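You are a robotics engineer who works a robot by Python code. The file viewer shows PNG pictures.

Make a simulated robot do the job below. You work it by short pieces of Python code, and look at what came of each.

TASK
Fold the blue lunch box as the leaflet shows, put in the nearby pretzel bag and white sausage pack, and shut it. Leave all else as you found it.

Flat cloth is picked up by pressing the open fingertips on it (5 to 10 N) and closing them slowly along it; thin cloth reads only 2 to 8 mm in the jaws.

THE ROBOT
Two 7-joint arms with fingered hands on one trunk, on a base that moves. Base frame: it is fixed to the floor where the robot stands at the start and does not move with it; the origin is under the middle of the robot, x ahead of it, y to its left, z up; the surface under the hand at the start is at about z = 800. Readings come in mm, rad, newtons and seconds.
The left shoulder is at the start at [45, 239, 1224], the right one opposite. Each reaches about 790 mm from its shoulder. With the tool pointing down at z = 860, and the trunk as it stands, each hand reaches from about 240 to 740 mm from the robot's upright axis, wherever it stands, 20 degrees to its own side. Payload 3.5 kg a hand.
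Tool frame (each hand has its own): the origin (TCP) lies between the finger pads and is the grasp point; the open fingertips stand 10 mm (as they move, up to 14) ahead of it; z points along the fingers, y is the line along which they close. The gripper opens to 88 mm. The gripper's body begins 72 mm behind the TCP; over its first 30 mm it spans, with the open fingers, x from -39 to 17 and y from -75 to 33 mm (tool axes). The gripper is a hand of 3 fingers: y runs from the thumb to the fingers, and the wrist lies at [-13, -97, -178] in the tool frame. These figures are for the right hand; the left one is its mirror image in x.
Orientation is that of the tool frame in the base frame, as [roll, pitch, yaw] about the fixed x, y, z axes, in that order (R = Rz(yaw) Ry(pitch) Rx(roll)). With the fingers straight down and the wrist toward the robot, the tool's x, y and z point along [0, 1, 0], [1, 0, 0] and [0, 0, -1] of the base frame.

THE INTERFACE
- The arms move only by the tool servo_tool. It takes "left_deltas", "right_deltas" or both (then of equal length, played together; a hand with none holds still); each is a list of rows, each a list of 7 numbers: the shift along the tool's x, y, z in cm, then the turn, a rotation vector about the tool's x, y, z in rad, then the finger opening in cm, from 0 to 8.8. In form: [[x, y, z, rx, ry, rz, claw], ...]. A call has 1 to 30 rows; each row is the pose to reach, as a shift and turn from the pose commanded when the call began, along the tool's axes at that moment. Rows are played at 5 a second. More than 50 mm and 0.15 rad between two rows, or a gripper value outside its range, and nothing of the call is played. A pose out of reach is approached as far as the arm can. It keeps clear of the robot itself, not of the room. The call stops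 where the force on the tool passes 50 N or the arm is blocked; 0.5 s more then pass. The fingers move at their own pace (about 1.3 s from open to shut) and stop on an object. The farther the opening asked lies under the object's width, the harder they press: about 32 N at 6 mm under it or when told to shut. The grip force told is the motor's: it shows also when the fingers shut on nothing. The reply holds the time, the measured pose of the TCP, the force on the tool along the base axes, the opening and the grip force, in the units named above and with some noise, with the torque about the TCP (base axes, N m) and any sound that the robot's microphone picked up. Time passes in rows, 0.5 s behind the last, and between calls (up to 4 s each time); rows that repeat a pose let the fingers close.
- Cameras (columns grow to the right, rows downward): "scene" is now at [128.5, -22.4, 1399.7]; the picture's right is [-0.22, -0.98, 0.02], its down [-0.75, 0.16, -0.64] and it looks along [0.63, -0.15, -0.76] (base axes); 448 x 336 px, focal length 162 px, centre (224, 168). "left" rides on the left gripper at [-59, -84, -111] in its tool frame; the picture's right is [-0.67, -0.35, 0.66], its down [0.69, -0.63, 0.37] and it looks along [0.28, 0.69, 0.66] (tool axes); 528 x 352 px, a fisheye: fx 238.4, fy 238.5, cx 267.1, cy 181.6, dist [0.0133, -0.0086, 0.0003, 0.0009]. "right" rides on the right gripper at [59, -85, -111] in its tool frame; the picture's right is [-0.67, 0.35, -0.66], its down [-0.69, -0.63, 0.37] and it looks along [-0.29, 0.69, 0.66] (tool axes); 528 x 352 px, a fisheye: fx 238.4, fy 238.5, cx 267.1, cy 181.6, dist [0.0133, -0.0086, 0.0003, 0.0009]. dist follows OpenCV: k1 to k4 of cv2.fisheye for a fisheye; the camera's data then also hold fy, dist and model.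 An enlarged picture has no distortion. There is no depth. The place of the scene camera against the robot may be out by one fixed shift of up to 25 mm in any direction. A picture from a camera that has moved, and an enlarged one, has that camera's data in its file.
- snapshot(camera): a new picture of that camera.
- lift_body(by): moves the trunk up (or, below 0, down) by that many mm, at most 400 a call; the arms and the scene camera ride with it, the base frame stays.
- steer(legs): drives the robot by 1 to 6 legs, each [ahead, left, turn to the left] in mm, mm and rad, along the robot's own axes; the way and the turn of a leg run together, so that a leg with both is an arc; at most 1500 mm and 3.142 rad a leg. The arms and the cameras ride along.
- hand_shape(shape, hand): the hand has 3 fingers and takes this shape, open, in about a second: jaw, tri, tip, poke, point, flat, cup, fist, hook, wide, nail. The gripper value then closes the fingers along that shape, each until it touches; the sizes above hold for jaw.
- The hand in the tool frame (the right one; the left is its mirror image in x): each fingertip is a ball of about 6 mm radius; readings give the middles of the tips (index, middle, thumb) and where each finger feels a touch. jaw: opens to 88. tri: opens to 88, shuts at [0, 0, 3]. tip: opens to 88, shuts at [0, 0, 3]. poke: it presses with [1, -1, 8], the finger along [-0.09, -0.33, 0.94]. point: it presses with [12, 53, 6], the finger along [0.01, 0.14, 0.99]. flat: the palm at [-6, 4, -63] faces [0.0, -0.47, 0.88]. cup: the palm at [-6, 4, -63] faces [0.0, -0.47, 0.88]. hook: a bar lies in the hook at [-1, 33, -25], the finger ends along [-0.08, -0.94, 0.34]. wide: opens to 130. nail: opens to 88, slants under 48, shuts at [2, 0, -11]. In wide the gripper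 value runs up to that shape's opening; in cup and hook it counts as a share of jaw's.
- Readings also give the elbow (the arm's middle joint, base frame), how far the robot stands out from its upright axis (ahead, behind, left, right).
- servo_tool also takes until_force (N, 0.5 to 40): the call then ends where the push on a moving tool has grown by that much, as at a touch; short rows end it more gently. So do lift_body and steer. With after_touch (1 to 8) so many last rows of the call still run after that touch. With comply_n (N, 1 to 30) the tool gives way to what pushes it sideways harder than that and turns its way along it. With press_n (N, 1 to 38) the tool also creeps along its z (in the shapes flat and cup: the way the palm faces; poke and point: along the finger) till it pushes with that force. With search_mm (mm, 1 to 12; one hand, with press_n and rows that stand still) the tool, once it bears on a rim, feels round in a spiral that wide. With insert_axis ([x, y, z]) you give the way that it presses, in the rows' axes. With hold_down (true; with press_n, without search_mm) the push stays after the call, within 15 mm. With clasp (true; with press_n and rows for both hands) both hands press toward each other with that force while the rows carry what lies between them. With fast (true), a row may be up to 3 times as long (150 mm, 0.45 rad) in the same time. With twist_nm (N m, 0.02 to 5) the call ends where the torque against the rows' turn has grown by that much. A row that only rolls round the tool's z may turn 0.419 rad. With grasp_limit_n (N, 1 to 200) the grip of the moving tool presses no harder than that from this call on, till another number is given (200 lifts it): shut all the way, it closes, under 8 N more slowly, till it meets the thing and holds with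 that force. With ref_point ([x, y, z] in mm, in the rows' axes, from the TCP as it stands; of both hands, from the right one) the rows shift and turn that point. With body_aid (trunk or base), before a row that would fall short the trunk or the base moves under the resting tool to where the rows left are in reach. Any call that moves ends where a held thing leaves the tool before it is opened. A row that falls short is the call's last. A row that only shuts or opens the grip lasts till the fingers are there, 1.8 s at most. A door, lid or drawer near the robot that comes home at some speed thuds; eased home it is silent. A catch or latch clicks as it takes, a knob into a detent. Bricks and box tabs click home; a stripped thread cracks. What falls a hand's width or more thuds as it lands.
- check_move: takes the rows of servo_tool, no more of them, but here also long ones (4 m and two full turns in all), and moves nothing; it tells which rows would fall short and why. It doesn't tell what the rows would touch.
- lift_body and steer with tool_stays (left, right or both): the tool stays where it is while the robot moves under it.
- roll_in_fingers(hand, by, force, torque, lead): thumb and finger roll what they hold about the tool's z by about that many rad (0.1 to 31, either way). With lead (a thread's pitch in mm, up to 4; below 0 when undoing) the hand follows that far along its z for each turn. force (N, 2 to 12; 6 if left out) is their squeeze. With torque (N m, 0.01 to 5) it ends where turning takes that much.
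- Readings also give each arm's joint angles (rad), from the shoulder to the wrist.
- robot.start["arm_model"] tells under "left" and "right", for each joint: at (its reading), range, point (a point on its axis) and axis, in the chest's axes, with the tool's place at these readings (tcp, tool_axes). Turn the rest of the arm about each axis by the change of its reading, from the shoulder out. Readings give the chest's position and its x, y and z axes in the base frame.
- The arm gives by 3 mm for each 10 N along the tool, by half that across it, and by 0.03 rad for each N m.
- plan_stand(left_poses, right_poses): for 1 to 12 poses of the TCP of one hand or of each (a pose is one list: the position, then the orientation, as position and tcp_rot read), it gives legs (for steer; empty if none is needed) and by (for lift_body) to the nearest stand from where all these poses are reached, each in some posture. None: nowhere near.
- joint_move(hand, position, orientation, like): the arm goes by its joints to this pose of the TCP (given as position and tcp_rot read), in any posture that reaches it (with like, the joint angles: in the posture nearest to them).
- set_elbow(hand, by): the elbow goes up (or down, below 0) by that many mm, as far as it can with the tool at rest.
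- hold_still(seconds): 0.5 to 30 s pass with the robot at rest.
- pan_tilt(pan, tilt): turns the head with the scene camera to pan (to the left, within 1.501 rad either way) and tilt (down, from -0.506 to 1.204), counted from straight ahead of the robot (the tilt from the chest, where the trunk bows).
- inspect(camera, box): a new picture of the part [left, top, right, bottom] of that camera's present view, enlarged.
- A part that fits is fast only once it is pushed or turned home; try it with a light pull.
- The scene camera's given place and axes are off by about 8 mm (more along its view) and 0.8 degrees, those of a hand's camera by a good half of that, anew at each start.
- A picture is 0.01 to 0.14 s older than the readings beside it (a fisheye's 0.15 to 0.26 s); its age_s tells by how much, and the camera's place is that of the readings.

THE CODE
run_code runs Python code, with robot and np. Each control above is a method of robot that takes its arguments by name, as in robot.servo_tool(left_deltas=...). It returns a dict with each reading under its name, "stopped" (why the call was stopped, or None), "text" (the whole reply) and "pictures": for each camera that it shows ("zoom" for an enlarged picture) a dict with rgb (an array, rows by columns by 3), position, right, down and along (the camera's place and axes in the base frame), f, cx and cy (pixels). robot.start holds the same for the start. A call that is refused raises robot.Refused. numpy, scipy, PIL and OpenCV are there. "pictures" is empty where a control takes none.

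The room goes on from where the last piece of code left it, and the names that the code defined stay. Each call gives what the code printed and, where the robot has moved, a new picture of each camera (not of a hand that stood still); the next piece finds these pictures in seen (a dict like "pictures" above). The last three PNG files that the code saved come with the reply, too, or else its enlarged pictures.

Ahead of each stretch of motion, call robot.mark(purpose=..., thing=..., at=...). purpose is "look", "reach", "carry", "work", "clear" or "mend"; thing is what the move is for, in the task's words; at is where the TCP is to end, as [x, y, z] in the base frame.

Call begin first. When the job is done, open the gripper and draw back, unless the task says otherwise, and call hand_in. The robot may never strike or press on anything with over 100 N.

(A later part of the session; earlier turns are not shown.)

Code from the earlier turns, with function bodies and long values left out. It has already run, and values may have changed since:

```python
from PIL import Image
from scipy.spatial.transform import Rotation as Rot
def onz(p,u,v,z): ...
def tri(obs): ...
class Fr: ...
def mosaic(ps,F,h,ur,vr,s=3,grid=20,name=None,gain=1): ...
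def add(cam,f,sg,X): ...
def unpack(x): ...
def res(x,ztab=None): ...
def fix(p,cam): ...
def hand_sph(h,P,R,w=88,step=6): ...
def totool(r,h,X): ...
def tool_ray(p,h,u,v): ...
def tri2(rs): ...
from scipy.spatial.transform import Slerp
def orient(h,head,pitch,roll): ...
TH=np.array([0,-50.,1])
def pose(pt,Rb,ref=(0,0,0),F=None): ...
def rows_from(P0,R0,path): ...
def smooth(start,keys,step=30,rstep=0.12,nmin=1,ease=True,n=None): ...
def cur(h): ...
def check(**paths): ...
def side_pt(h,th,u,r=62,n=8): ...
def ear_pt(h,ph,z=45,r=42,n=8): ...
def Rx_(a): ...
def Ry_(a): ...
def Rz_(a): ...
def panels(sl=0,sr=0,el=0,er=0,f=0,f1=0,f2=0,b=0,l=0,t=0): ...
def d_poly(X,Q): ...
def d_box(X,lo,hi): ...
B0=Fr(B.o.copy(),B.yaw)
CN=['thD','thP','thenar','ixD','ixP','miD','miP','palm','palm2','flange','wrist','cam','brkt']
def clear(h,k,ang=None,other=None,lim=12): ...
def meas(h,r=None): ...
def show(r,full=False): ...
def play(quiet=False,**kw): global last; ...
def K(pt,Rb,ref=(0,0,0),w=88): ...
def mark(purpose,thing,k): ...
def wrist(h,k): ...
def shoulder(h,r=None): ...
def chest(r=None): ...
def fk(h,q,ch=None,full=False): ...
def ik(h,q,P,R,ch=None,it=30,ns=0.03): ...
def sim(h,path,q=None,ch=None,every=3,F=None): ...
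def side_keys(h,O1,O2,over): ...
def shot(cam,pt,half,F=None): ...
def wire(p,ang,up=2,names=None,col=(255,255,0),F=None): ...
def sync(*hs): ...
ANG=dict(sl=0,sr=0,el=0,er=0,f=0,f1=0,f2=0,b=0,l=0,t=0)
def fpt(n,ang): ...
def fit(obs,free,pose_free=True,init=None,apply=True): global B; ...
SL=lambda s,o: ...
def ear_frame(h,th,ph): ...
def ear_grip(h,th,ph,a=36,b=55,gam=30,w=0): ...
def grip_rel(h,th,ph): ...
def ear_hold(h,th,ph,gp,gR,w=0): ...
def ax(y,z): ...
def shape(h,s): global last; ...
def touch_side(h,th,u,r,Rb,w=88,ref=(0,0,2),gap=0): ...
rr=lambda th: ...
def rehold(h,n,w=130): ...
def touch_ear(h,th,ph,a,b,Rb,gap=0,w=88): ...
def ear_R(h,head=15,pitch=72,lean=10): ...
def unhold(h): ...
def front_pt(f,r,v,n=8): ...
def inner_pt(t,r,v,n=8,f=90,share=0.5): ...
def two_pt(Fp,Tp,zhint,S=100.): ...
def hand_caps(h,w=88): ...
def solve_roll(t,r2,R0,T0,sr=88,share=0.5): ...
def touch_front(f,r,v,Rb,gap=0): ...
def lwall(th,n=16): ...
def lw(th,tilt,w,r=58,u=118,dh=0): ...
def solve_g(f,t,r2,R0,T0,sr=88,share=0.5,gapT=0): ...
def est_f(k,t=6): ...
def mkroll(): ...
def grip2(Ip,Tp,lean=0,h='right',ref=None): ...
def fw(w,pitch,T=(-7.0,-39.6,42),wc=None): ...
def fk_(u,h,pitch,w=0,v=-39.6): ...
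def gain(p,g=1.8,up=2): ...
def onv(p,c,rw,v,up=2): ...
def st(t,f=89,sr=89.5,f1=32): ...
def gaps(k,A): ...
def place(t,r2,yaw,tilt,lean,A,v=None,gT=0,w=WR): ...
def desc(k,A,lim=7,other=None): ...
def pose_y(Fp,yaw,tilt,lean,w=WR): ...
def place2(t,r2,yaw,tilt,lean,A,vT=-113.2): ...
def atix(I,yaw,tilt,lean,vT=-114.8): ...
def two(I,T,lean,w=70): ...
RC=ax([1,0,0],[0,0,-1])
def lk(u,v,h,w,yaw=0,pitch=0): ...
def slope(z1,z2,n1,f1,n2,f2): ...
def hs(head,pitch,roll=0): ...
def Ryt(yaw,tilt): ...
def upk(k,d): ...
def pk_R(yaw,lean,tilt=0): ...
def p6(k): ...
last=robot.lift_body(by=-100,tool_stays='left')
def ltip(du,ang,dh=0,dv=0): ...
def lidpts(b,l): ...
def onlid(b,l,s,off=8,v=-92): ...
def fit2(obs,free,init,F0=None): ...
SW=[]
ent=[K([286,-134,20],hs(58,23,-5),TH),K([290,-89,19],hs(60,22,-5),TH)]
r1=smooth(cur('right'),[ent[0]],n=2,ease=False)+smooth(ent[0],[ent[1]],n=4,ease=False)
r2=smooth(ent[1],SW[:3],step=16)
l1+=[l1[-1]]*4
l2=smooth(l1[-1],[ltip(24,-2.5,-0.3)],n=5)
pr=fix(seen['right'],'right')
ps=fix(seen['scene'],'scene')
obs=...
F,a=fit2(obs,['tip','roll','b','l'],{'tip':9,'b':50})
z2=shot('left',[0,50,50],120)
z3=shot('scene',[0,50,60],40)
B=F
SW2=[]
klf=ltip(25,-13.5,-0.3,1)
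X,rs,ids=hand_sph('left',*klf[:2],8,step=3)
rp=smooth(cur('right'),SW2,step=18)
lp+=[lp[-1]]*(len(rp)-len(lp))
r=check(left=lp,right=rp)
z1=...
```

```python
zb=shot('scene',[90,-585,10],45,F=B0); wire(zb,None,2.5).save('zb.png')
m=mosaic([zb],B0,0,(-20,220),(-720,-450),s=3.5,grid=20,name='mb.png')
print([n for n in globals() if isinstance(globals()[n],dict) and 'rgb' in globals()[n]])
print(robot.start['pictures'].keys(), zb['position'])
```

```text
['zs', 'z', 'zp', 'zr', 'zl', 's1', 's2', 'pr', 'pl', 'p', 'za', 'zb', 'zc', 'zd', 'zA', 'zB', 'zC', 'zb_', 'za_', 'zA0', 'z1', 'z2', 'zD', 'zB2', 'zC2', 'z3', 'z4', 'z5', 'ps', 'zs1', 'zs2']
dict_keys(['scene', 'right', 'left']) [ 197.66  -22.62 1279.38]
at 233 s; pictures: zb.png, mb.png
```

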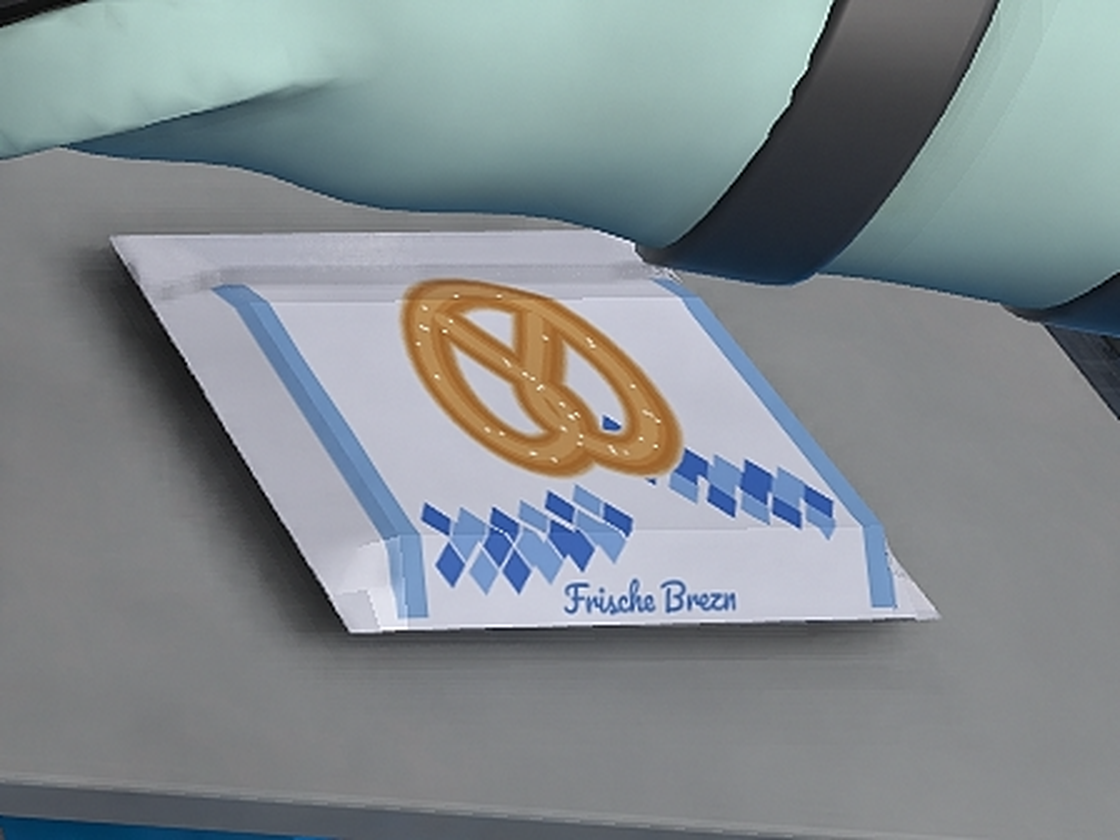

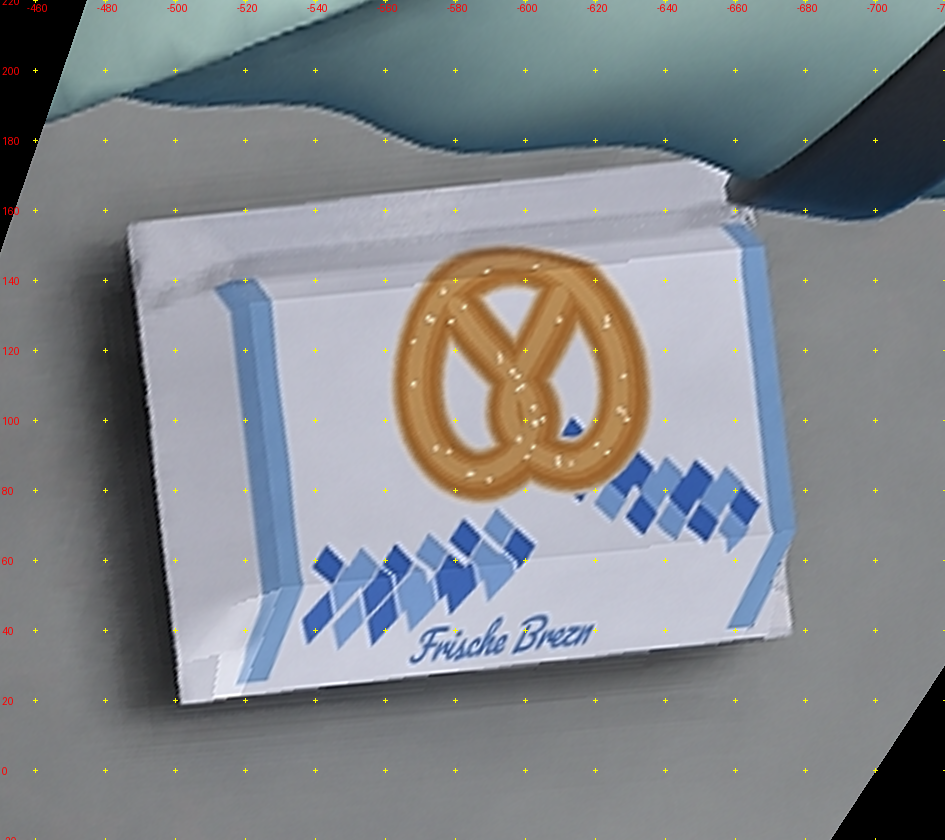

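```python
def K0(pt,Rb,ref=(0,0,0),w=88): return (*pose(pt,Rb,ref,F=B0),w)
def dleaf(h,k):
    X,rs,ids=hand_sph(h,k[0],k[1],k[2],step=4); return round(float((d_box(B0.l(X),[315,-640,-2],[470,-280,290])-rs).min()))
back=[K(onlid(90,38,120,v=-86),hs(82,31),TH),K(onlid(76,29,116,v=-90),hs(80,29),TH),K(onlid(58,28,110,v=-104),hs(78,30),TH),K(onlid(54,28,108,v=-135),hs(76,34),TH)]
kbagpre=(np.array([351,-509,925.]),Rz_(6.2)@RC,130)
mid=K([170,-255,150],Ryt(5,0)@Rot.from_rotvec([0,np.radians(-28),0]).as_matrix(),w=105)
print((B.R.T@mid[1]).round(2))
ra=smooth(cur('right'),back,step=20,ease=False); rb=smooth(back[-1],[mid,kbagpre],step=32); print(len(ra),len(rb))
print([dleaf('right',k) for k in ra+rb])
print([clear('right',k,{**ANG,'b':48,'l':28},lim=10) for k in rb])
sim('right',ra+rb,every=4)
# left: slide the box
kl=cur('left'); Bt=Fr(B0.w([85,-45,0]),B0.yaw+np.radians(1.5)); print(B0.l(B.o),np.degrees(B.yaw-B0.yaw))
kls=(Bt.w(B.l(kl[0])+[0,0,3.0]),Bt.R@B.R.T@kl[1],0)
lb=smooth(kl,[(kl[0]+(kls[0]-kl[0])*0.06+[0,0,2.5],kl[1],0),kls],step=13); print(len(lb))
rp=ra+rb; lp=[kl]*(len(ra)+1)+lb; n=max(len(lp),len(rp)); lp+=[lp[-1]]*(n-len(lp)); rp+=[rp[-1]]*(n-len(rp))
r=check(left=lp,right=rp)
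```

```text
[[-0.08  1.    0.04]
 [ 0.88  0.09 -0.47]
 [-0.47  0.   -0.88]]
11 22
[177, 164, 150, 136, 121, 108, 94, 80, 67, 54, 37, 38, 40, 43, 45, 47, 50, 53, 53, 51, 49, 50, 56, 65, 76, 89, 106, 125, 146, 169, 193, 214, 225]
['', '', '', '', '', '', '', '', '', '', '', '', '', '', '', '', '', '', '', '', '', '']
0 [ 1.05  1.6  -1.13  2.05  0.62 -0.28  2.33] elbow [-164. -434.  344.] err 0.0 0.00
4 [ 1.37  1.5  -1.42  1.77  0.97 -0.12  2.01] elbow [-128. -407.  358.] err 0.0 0.00
8 [ 1.76  1.28 -2.02  1.4   1.04  0.21  2.  ] elbow [ -79. -348.  390.] err 0.0 0.00
12 [ 2.    1.2  -2.4   1.33  0.78  0.22  2.28] elbow [ -73. -321.  429.] err 0.0 0.00
14 [ 2.15  1.13 -2.57  1.37  0.47  0.17  2.56] elbow [ -75. -299.  459.] err 13.8 0.03
15 [ 2.22  1.12 -2.57  1.41  0.09  0.14  2.9 ] elbow [ -78. -292.  474.] err 47.3 0.09
16 [ 2.33  1.08 -2.57  1.49 -0.05  0.11  3.  ] elbow [ -87. -278.  498.] err 115.7 0.23
17 [ 2.51  1.06 -2.57  1.65 -0.06  0.06  3.  ] elbow [-111. -267.  536.] err 214.3 0.43
18 [ 2.81  1.08 -2.57  1.95  0.03 -0.05  2.87] elbow [-168. -273.  582.] err 343.5 0.71
19 [ 2.9   1.15 -2.57  2.09  0.73 -0.22  2.1 ] elbow [-188. -291.  586.] err 347.2 0.76
20 [ 2.31  1.22 -2.57  1.65  1.49 -0.58  1.38] elbow [-101. -316.  488.] err 0.1 0.00
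24 [ 2.17  1.4  -2.29  1.91  1.29 -1.19  1.44] elbow [-118. -361.  458.] err 0.0 0.00
28 [ 1.98  1.95 -2.07  2.11  1.32 -0.92  0.96] elbow [-243. -453.  410.] err 0.0 0.00
32 [ 1.8   2.34 -2.02  2.09  1.9  -0.67  0.05] elbow [-359. -464.  397.] err 0.0 0.00
[-15.11 -39.24   0.  ] 4.624943819570062
9
Traceback (most recent call last):
  File "code141", line 17, in <module>
    r=check(left=lp,right=rp)
  File "code11", line 43, in check
    r=robot.check_move(**a); print(r['text']); return r
Refused: the rows must be a list of 1 to 30 entries
at 233 s; pictures: none, as the robot has not moved
```

```python
mid=K([185,-255,150],Ryt(0,0)@Rot.from_rotvec([0,np.radians(33),0]).as_matrix(),w=105)
print((B.R.T@mid[1]).round(2))
ra=smooth(cur('right'),back,step=20,ease=False); rb=smooth(back[-1],[mid,kbagpre],step=32); print(len(ra),len(rb))
print([dleaf('right',k) for k in ra+rb])
print([clear('right',k,{**ANG,'b':48,'l':28},lim=10) for k in rb])
sim('right',ra+rb,every=3)
rp=ra+rb; lp=[kl]*(len(ra)+1)+lb; n=max(len(lp),len(rp)); lp+=[lp[-1]]*(n-len(lp)); rp+=[rp[-1]]*(n-len(rp)); print(n)
r=check(left=lp,right=rp)
```

```text
[[ 0.    1.   -0.  ]
 [ 0.84  0.    0.54]
 [ 0.54  0.   -0.84]]
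11 14
[177, 164, 150, 136, 121, 108, 94, 80, 67, 54, 37, 32, 29, 31, 37, 49, 67, 87, 107, 128, 150, 172, 194, 214, 225]
['', '', '', '', '', '', '', '', '', '', '', '', '', '']
0 [ 1.05  1.6  -1.13  2.05  0.62 -0.28  2.33] elbow [-164. -434.  344.] err 0.0 0.00
3 [ 1.27  1.53 -1.32  1.85  0.88 -0.17  2.09] elbow [-139. -416.  352.] err 0.0 0.00
6 [ 1.63  1.4  -1.77  1.59  1.11  0.04  1.9 ] elbow [-102. -378.  379.] err 0.0 0.00
9 [ 1.8   1.27 -2.1   1.36  0.98  0.22  2.07] elbow [ -77. -343.  395.] err 0.0 0.00
12 [ 1.96  1.34 -2.36  1.41  0.71  0.31  2.21] elbow [ -95. -355.  423.] err 0.0 0.00
15 [ 2.17  1.51 -2.57  1.55  0.09  0.36  2.48] elbow [-141. -390.  444.] err 0.4 0.00
18 [ 2.31  1.83 -2.57  1.74 -0.95  0.45  3.  ] elbow [-216. -441.  422.] err 0.3 0.01
19 [ 2.25  1.96 -2.45  1.81 -1.24  0.55  3.  ] elbow [-246. -455.  405.] err 2.6 0.08
21 [ 2.02  2.15 -2.19  1.95 -1.48  0.66  3.  ] elbow [-300. -467.  391.] err 0.4 0.01
24 [ 1.82  2.34 -2.03  2.09 -1.59  0.68  2.85] elbow [-360. -464.  394.] err 0.0 0.00
25
right hand would fall short: row 20, 21, 22 (row 20: joint 3, 7 at its end (1 is at the shoulder); short by 30.0 mm and 0.087 rad; another posture of the arm reaches the last pose; with body_aid the robot looks for a place from which the rows are in reach)
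left fingertips at the last pose, as now bent (base frame): [[545.0, -115.0, 808.0], [549.0, -101.0, 809.0], [532.0, -106.0, 810.0]]
right fingertips at the last pose, as now bent (base frame): [[398.0, -497.0, 919.0], [400.0, -511.0, 919.0], [307.0, -510.0, 920.0]]
at 233 s; pictures: scene
```

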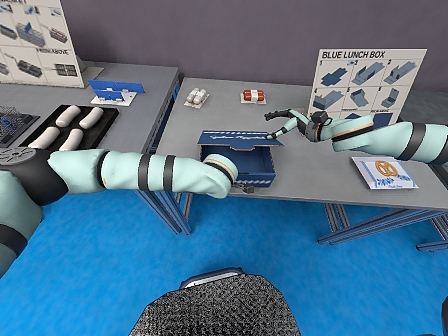

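```python
print(last['right_joint angles'])
back=[K(onlid(90,38,120,v=-88),hs(79,40),TH),K(onlid(76,29,116,v=-94),hs(72,47),TH),K(onlid(60,28,110,v=-108),hs(66,53),TH),K(onlid(57,28,108,v=-138),hs(60,58),TH)]
for k,(b,l) in zip(back,((90,38),(76,29),(60,28),(57,28))): print(clear('right',k,{**ANG,'b':b,'l':l},lim=15))
kbagpre=(np.array([351,-509,925.]),Rz_(6.2)@RC,130)
Rm=Slerp([0,1],Rot.from_matrix([back[-1][1],kbagpre[1]]))(0.5).as_matrix(); mid=(B.w([170,-270,135]),Rm,108)
ra=smooth(cur('right'),back,step=20,ease=False); rb=smooth(back[-1],[mid,kbagpre],step=32); print(len(ra),len(rb))
print([dleaf('right',k) for k in ra+rb])
print([clear('right',k,{**ANG,'b':48,'l':28},lim=10) for k in rb])
sim('right',ra+rb,every=3)
rp=ra+rb; lp=[kl]*(len(ra)+1)+lb; n=max(len(lp),len(rp)); lp+=[lp[-1]]*(n-len(lp)); rp+=[rp[-1]]*(n-len(rp)); print(n)
r=check(left=lp,right=rp)
```

```text
[0.949, 1.602, -1.063, 2.112, 0.494, -0.333, 2.445]
lid:thD 1
lid:thD 1
lid:thD 1

11 13
[178, 167, 155, 141, 128, 115, 101, 89, 79, 66, 49, 42, 33, 33, 44, 61, 81, 102, 123, 145, 168, 192, 213, 225]
['', '', '', '', '', '', '', '', '', '', '', '', '']
0 [ 1.14  1.61 -1.2   2.07  0.72 -0.37  2.29] elbow [-162. -431.  353.] err 0.0 0.00
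3 [ 1.37  1.54 -1.31  1.93  1.08 -0.56  2.07] elbow [-137. -412.  366.] err 0.0 0.00
6 [ 1.46  1.41 -1.34  1.71  1.24 -0.72  1.97] elbow [-105. -385.  362.] err 0.0 0.00
9 [ 1.48  1.33 -1.35  1.55  1.3  -0.87  1.96] elbow [ -88. -367.  357.] err 0.0 0.00
12 [ 1.43  1.46 -1.36  1.63  1.33 -0.85  1.77] elbow [-117. -396.  362.] err 0.0 0.00
15 [ 1.32  1.7  -1.38  1.8   1.43 -0.68  1.32] elbow [-176. -435.  381.] err 0.0 0.00
18 [ 1.23  1.94 -1.42  1.95  1.6  -0.53  0.84] elbow [-241. -453.  409.] err 0.0 0.00
21 [ 1.2   2.18 -1.53  2.06  1.94 -0.41  0.17] elbow [-306. -453.  440.] err 0.0 0.00
23 [ 1.26  2.28 -1.64  2.1   2.1  -0.43 -0.14] elbow [-337. -450.  446.] err 0.0 0.00
24
every row is in reach
left fingertips at the last pose, as now bent (base frame): [[545.0, -115.0, 808.0], [549.0, -101.0, 809.0], [532.0, -106.0, 810.0]]
right fingertips at the last pose, as now bent (base frame): [[398.0, -497.0, 919.0], [400.0, -511.0, 919.0], [307.0, -510.0, 920.0]]
at 233 s; pictures: scene
```

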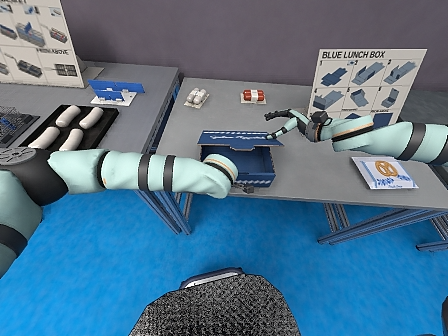

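```python
mark('reach','pretzel bag (lid eased open, tray slid clear of the table edge)',rp[-1])
play(left=lp,right=rp)
B=Bt
z1=shot('scene',[150,0,100],80); wire(z1,{**ANG,'b':45,'l':28},2).save('z1.png')
zb1=shot('scene',[86,-563,15],42,F=B0); zb2=shot('right',[86,-563,15],130,F=B0)
wire(zb1,None,2.5).save('zb1.png'); wire(zb2,None,2).save('zb2.png'); print(last['right_joint angles'])
```

```text
t 238.3 stopped: None
  | left_touch: [[-6.7, 1.2, 1.7], [8.8, 2.9, 1.5], [-0.6, -6.9, 0.6]]
  | left joints allow a turn about the tool's z of: [1.571, -0.873]
  | right joints allow a turn about the tool's z of: [0.0, -1.222]
  left tcp [109.32  41.31  10.93] F [-4.92  0.67 12.8 ] w 7.9 g 23.8 tips [[114.8, 35.2, 9.5], [117.1, 50.4, 9.8], [99.5, 42.3, 11.0]]
  right tcp [  -3.69 -389.07  118.33] F [ 0.28  0.16 -0.3 ] w 129.4 g 0.1 tips [[61.6, -364.3, 130.5], [66.5, -377.1, 130.1], [-71.4, -409.5, 130.7]]
[1.428, 2.309, -1.772, 2.114, 2.002, -0.48, -0.059]
at 238 s; pictures: scene, right, left, z1.png, zb1.png, zb2.png
```

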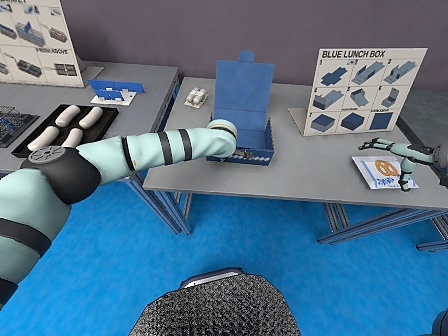

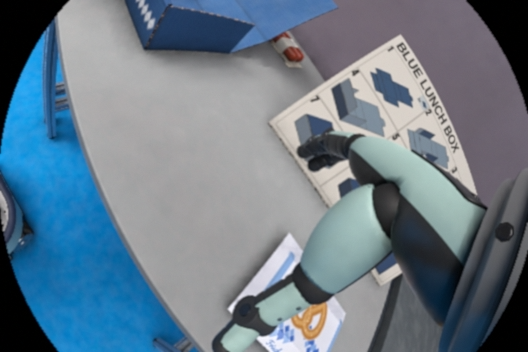

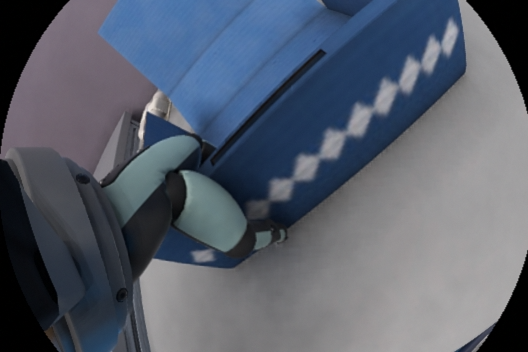

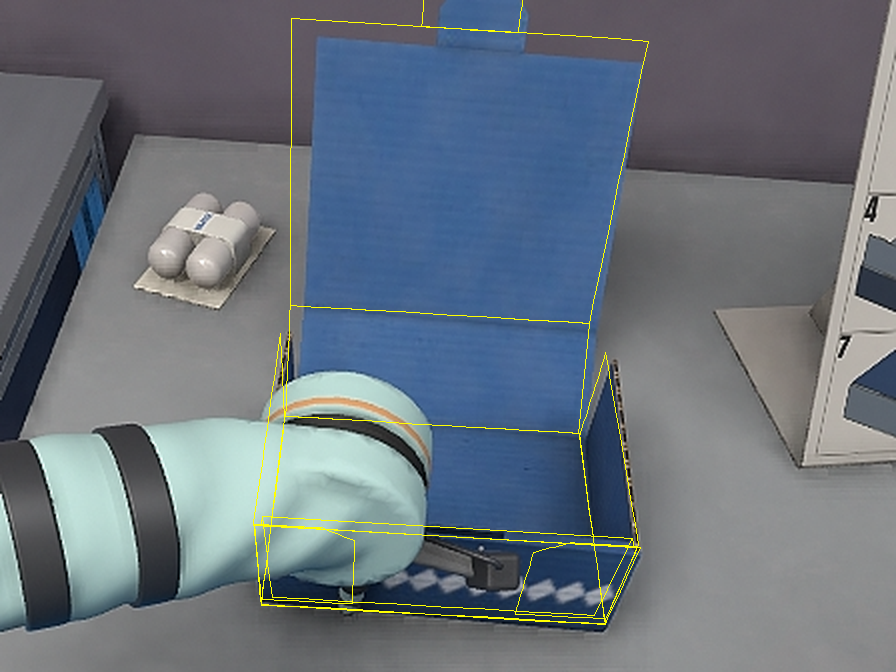

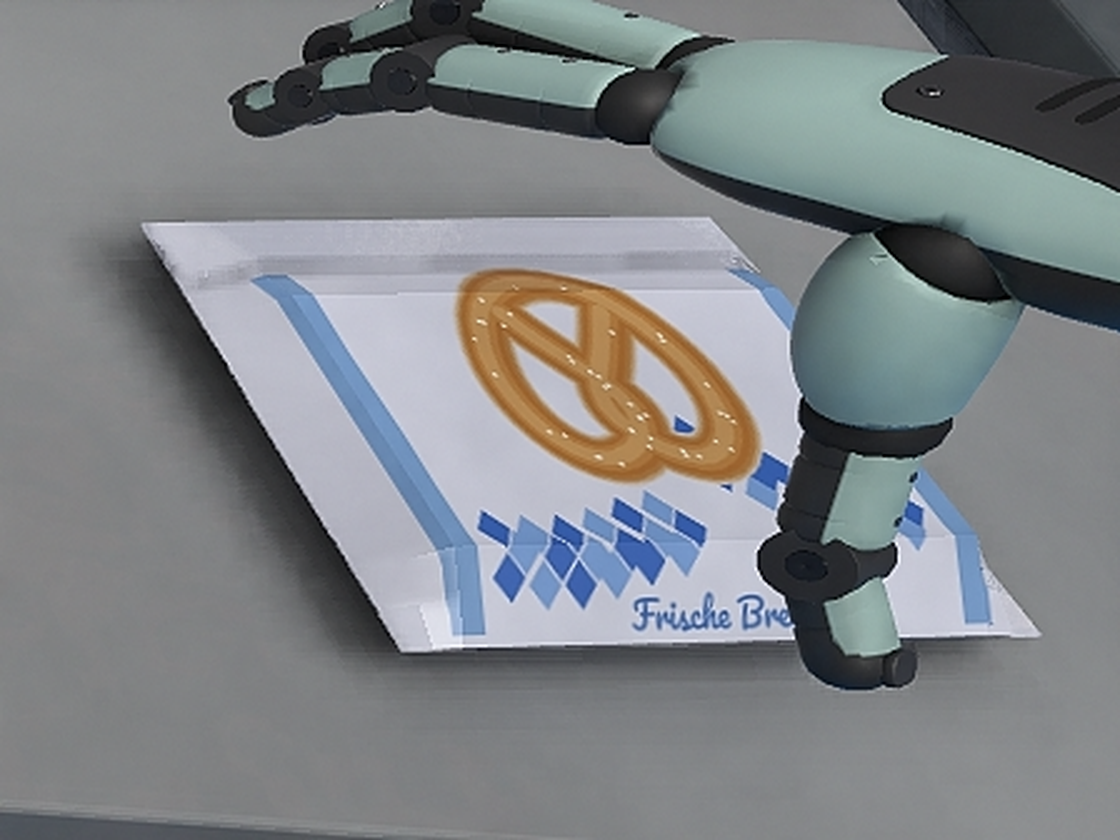

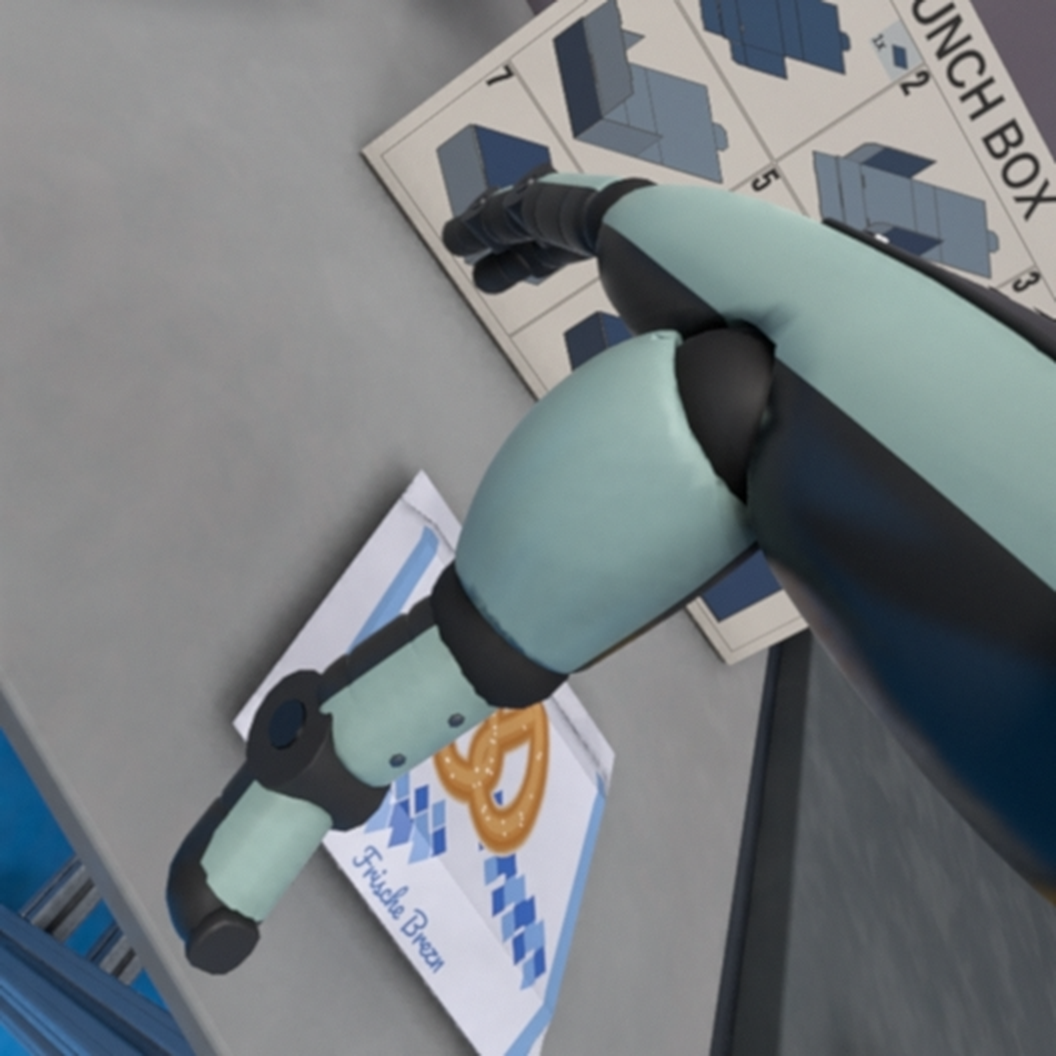

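```python
PB={}
for n,a,b in (('FL',(141,223),(422,470)),('NL',(401,653),(233,723)),('FR',(711,217),(615,754)),('diamond',(683,424),(499,797)),('stripeTL',(252,277),(426,527)),('F',(637,604),(362,850)),('pretzelR',(758,447),(505,852))):
    X,e=tri([(zb1,a[0]/2.5,a[1]/2.5),(zb2,b[0]/2,b[1]/2)]); PB[n]=B0.l(X); print(n,B0.l(X).round(1),np.round(e,1))
print(np.linalg.norm(PB['FL']-PB['NL']),np.linalg.norm(PB['FL']-PB['FR']))
pr=fix(seen['right'],'right')
obs=[(z1,289,334,2,('sideL',2)),(z1,616,361,2,('sideR',2)),(z1,639,550,2,('sideR',3)),(z1,604,630,2,('sideR',0)),(z1,317,38,2,('lid',2)),(z1,643,62,2,('lid',1)),(pr,144,49,1,('sideR',0)),(pr,231,53,1,('sideR',1)),(pr,254,27,1,('sideR',2)),(pr,338,8,1,('lid',1))]
F,a=fit2(obs,['tip','b','l'],{'b':42,'l':25}); print(B0.l(F.o),np.degrees(F.yaw-B0.yaw))
zb3=shot('right',[150,-490,15],35,F=B0); wire(zb3,None,2).save('zb3.png')
zb4=shot('scene',[40,-490,15],18,F=B0); wire(zb4,None,2.5).save('zb4.png')
```

```text
FL [ 150.3 -479.9    6.6] [0. 0.]
NL [  14.4 -494.9    6. ] [0.4 0.4]
FR [ 171.6 -655.8    5.1] [0.6 0.6]
diamond [  86.3 -593.9   15.3] [0.3 0.3]
stripeTL [ 127.2 -497.2   13.5] [0.2 0.2]
F [  27.7 -553.9   14.4] [1.6 1.6]
pretzelR [  77.7 -608.4   15.9] [2.3 2.3]
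136.76963129775964 177.16278984890462
res [1.6 0.7 0.7 1.7 1.1 1.  2.4 5.1 4.  0.8] shift [-1.  -0.2 -2.2] {'tip': -1.0, 'b': 39.8, 'l': 16.6}
[ 83.98 -45.26   0.  ] -0.6703998282860166
at 238 s; pictures: zb3.png, zb4.png
```

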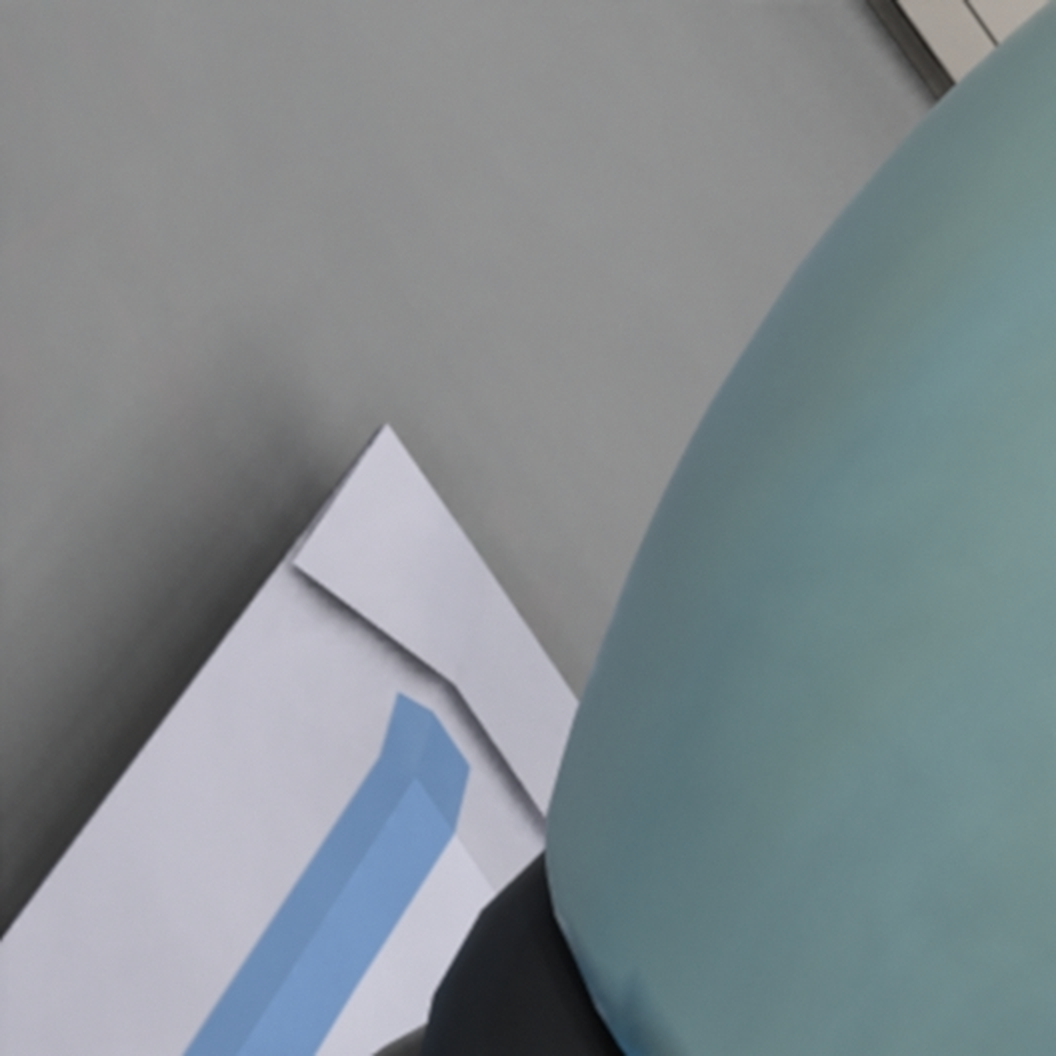

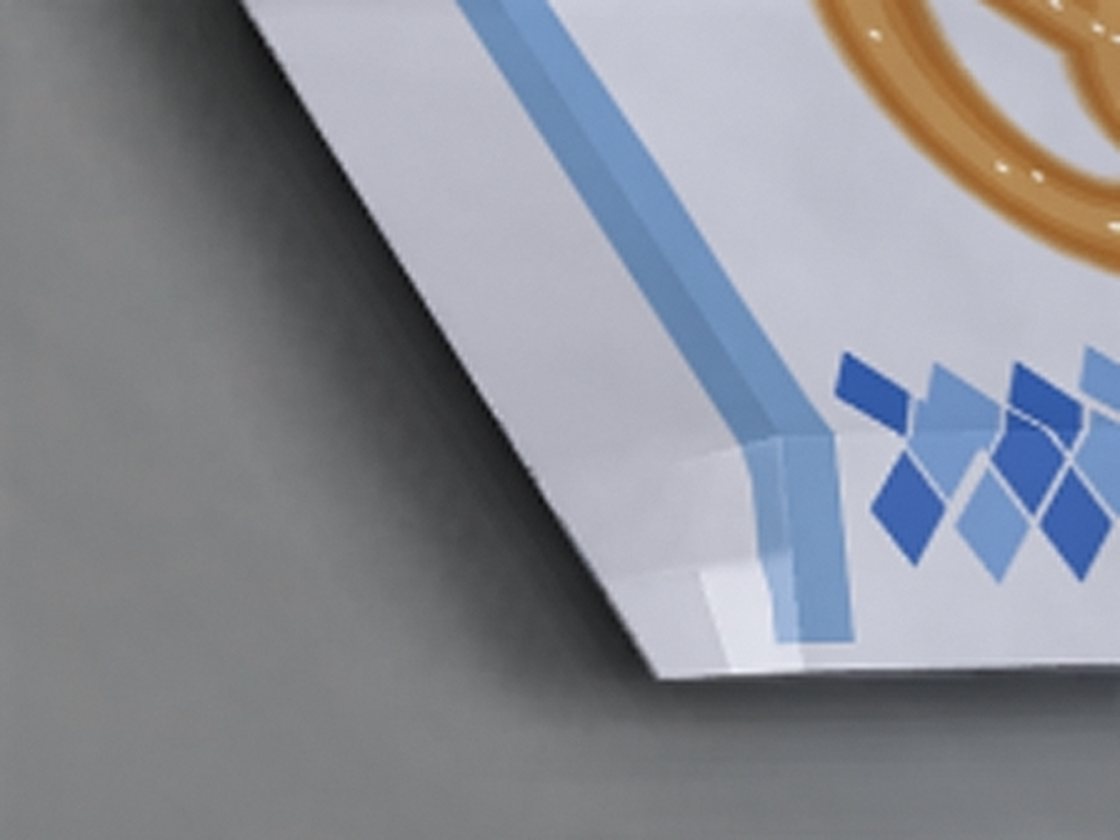

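```python
B=F; ANG.update(b=40,l=17)
ze=shot('scene',[40,-560,0],70,F=B0); zf=shot('scene',[330,-480,0],70,F=B0)
wire(zf,None,2.5).save('zf.png')
m1=mosaic([ze],B0,-1.6,(-90,60),(-760,-400),s=2.5,grid=20); m2=mosaic([pr],B0,-1.6,(-90,60),(-760,-400),s=2.5,grid=20)
im=Image.new('RGB',(m1.width,m1.height*2+6)); im.paste(m1,(0,0)); im.paste(m2,(0,m1.height+6)); im.save('m.png')
print(B0.l(onz(zb2,362/2,151/2,B0.o[2]-1.6)),B0.l(onz(zb2,729/2,664/2,B0.o[2]-1.6)))
```

```text
[ 250.87 -318.8    -1.6 ] [ 333.24 -737.34   -1.6 ]
at 238 s; pictures: zf.png, m.png
```

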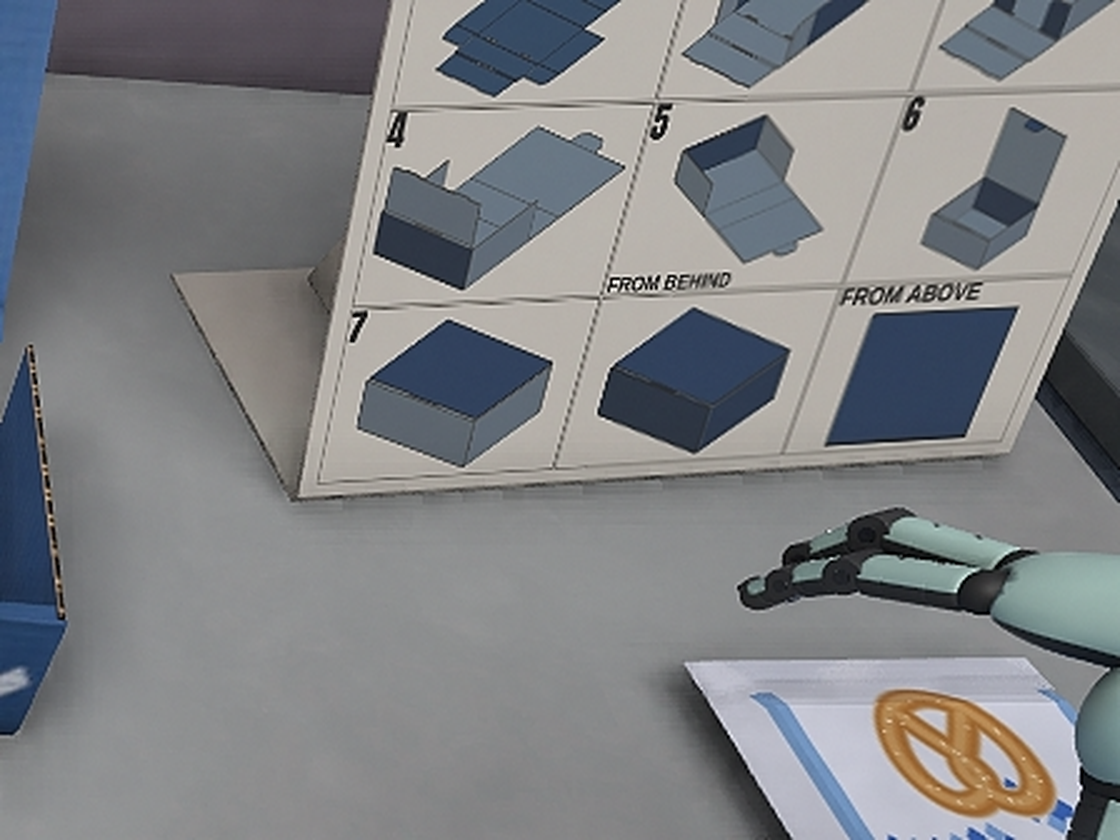

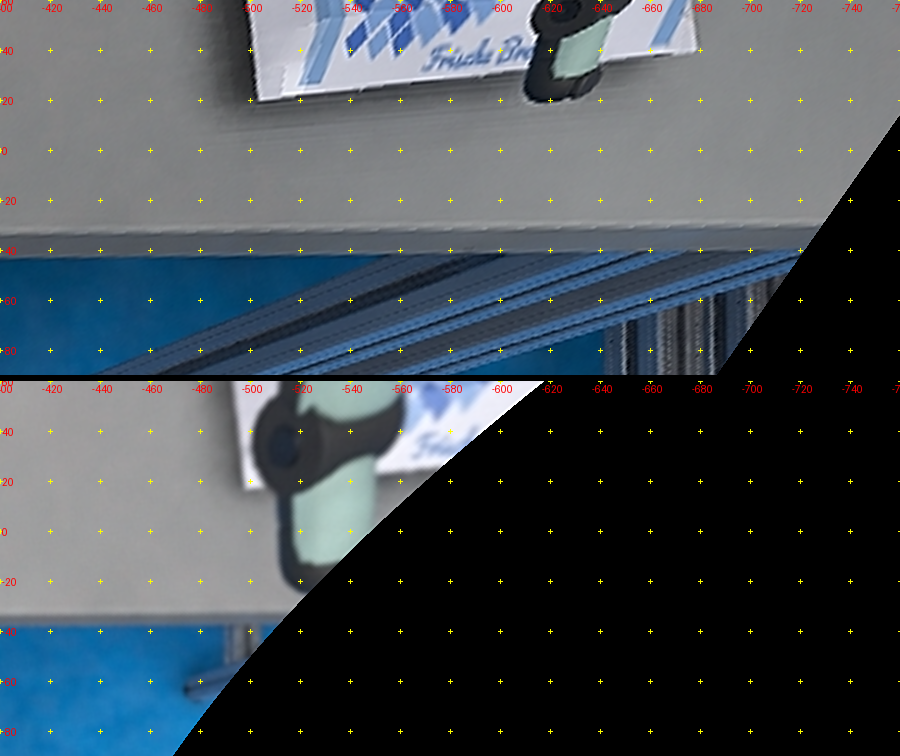

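```python
for a,b in (((299,499),(362,151)),((1008,456),(729,664))):
    X,e=tri([(zf,a[0]/2.5,a[1]/2.5),(zb2,b[0]/2,b[1]/2)]); print(B0.l(X).round(1),np.round(e,1))
print(B0.l(onz(zf,172/2.5,274/2.5,B0.o[2])))
def dleaf(h,k):
    X,rs,ids=hand_sph(h,k[0],k[1],k[2],step=4); Y=B0.l(X)
    Q=np.array([[251,-319,0],[333,-737,0],[420,-720,290],[338,-302,290.]]); Q2=np.array([[251,-319,0],[390,-292,0],[338,-302,290.]])
    return round(float((np.minimum(d_poly(Y,Q),d_poly(Y,Q2))-rs).min()))
def rk0(pt,pitch,yaw,w,ref=None):
    return K0(pt,Rz_(yaw)@Ry_(-pitch)@RC,(0,0,0) if ref is None else ref,w)
def tb(k):
    X,rs,ids=hand_sph('right',k[0],k[1],k[2],step=3); d=d_box(B0.l(X),[-32,-780,-22],[650,260,-1.6])-rs; i=d.argmin(); return CN[ids[i]],round(float(d[i]),1)
FRt=lambda w:(-2,w/2+6,2.5)
kA=rk0([88,-576,34],3,6.6,88,FRt(88)); kA2=rk0([88,-576,20],3,6.6,88,FRt(88))
kD1=rk0([45,-576,24],8,5,88,FRt(88)); kD2=rk0([-17,-576,24],30,2,88,FRt(88))
kP0=rk0([-43,-575,8],58,1,56); kP1=rk0([-43,-575,8],58,1,24)
for k in (kA,kA2,kD1,kD2,kP0,kP1): print(tb(k),B0.l(k[0]+k[1]@[0,-k[2]/2-6,1]).round(),B0.l(k[0]+k[1]@FRt(k[2])).round(),np.linalg.norm(wrist('right',k)-shoulder('right')).round())
kU=rk0([-10,-540,90],50,1,24); kM=K([75,-200,165],Ry_(-38)@RC,w=24); kO=K([100,0,135],Ry_(-30)@RC,w=24); kI=K([90,0,58],Ry_(-26)@RC,w=24)
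pp=smooth(cur('right'),[kA,kA2,kD1,kD2,kP0,kU,kM,kO,kI],step=60,rstep=0.2); print(len(pp)); sim('right',pp,every=2); check(right=pp)
for u_,h_,pt,w in ((90,58,26,24),(90,52,22,24),(95,50,24,24),(100,48,26,24),(88,48,18,50),(84,40,12,70),(80,34,8,88),(84,34,8,88)):
    k=K([u_,0,h_],Ry_(-pt)@RC,w=w); print(u_,h_,pt,w,B.l(k[0]+k[1]@[0,-w/2-6,1]).round(),clear('right',k,ANG,lim=15))
```

```text
[ 248.6 -319.3   -0.2] [0.1 0.1]
[ 326.  -730.7    1.1] [1.4 1.4]
[ 434.21 -280.73    0.  ]
('thD', 25.6) [ -12. -586.   30.] [  88. -576.   34.] 458.0
('thD', 11.6) [ -12. -586.   16.] [  88. -576.   20.] 462.0
('miD', 18.8) [ -54. -583.   12.] [  45. -576.   24.] 432.0
('miD', 18.9) [-104. -577.  -25.] [ -17. -576.   24.] 418.0
('thD', 21.9) [ -60. -575.  -21.] [ -23. -577.   36.] 462.0
('thD', 13.4) [ -52. -575.   -8.] [ -31. -577.   22.] 462.0
23
0 [ 1.51  2.3  -1.87  1.95  2.22 -0.53 -0.29] elbow [-403. -482.  422.] err 0.0 0.00
2 [ 1.86  2.19 -2.39  1.56  2.62 -0.45 -0.77] elbow [-374. -490.  387.] err 0.0 0.00
3 [ 2.04  2.15 -2.57  1.51  2.86 -0.3  -1.08] elbow [-358. -489.  379.] err 59.0 0.12
4 [ 2.06  2.48 -2.57  1.67  2.67 -0.26 -1.12] elbow [-449. -491.  340.] err 20.2 0.04
5 [ 2.16  2.57 -2.57  1.74  2.86 -0.28 -1.58] elbow [-463. -488.  317.] err 86.1 0.26
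6 [ 2.28  2.57 -2.57  1.78  2.86 -0.36 -1.85] elbow [-451. -489.  301.] err 159.5 0.62
7 [ 2.4   2.57 -2.57  1.75  2.86 -0.53 -2.07] elbow [-437. -488.  287.] err 201.3 0.94
8 [ 2.52  2.57 -2.56  1.66  2.86 -0.73 -2.21] elbow [-422. -487.  275.] err 217.4 1.18
9 [ 2.51  2.57 -2.55  1.73  2.86 -0.68 -2.2 ] elbow [-423. -487.  276.] err 210.3 1.16
10 [ 2.4   2.57 -2.52  1.95  2.86 -0.41 -2.04] elbow [-437. -488.  289.] err 178.8 0.91
11 [ 2.38  2.57 -2.53  2.06  2.86 -0.17 -1.95] elbow [-439. -488.  290.] err 152.2 0.68
12 [ 2.35  2.57 -2.57  2.14  2.36  0.16 -1.36] elbow [-443. -488.  293.] err 95.1 0.37
13 [ 2.19  2.48 -2.57  2.22  2.24  0.62 -1.17] elbow [-438. -492.  325.] err 21.2 0.05
14 [ 2.06  2.13 -2.53  2.28  2.35  0.96 -1.21] elbow [-351. -487.  381.] err 0.0 0.00
16 [ 1.98  1.66 -2.3   2.27  2.66  1.31 -1.34] elbow [-227. -426.  418.] err 0.0 0.00
18 [ 1.83  1.26 -1.94  2.12  2.86  1.56 -1.52] elbow [-142. -336.  401.] err 9.8 0.05
19 [ 1.56  1.09 -1.55  2.    2.86  1.7  -1.8 ] elbow [-118. -306.  340.] err 7.4 0.04
20 [ 1.43  0.99 -1.38  1.92  2.86  1.75 -1.93] elbow [-113. -290.  303.] err 1.2 0.01
22 [ 1.26  0.91 -1.35  1.84  2.79  1.69 -1.9 ] elbow [-120. -286.  251.] err 0.0 0.00
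right hand would fall short: row 4, 5, 6, 7, 8, 9, 10, 11, 12, 13, 14, 15, 20, 21, 22, 23 (row 4: joint 3, 5 at its end (1 is at the shoulder); short by 14.0 mm and 0.017 rad; the last pose is in reach with the trunk moved by -100.0 mm; with body_aid the robot looks for a place from which the rows are in reach)
right fingertips at the last pose, as now bent (base frame): [[663.0, -195.0, 899.0], [661.0, -209.0, 899.0], [540.0, -165.0, 838.0]]
90 58 26 24 [74.  0. 49.] 
90 52 22 24 [74.  0. 44.] 
95 50 24 24 [79. -0. 42.] 
100 48 26 24 [84.  0. 39.] 
88 48 18 50 [59.  0. 37.] 
84 40 12 70 [44. -0. 30.] 
80 34 8 88 [31. -0. 26.] 
84 34 8 88 [35. -0. 26.]
at 238 s; pictures: scene
```

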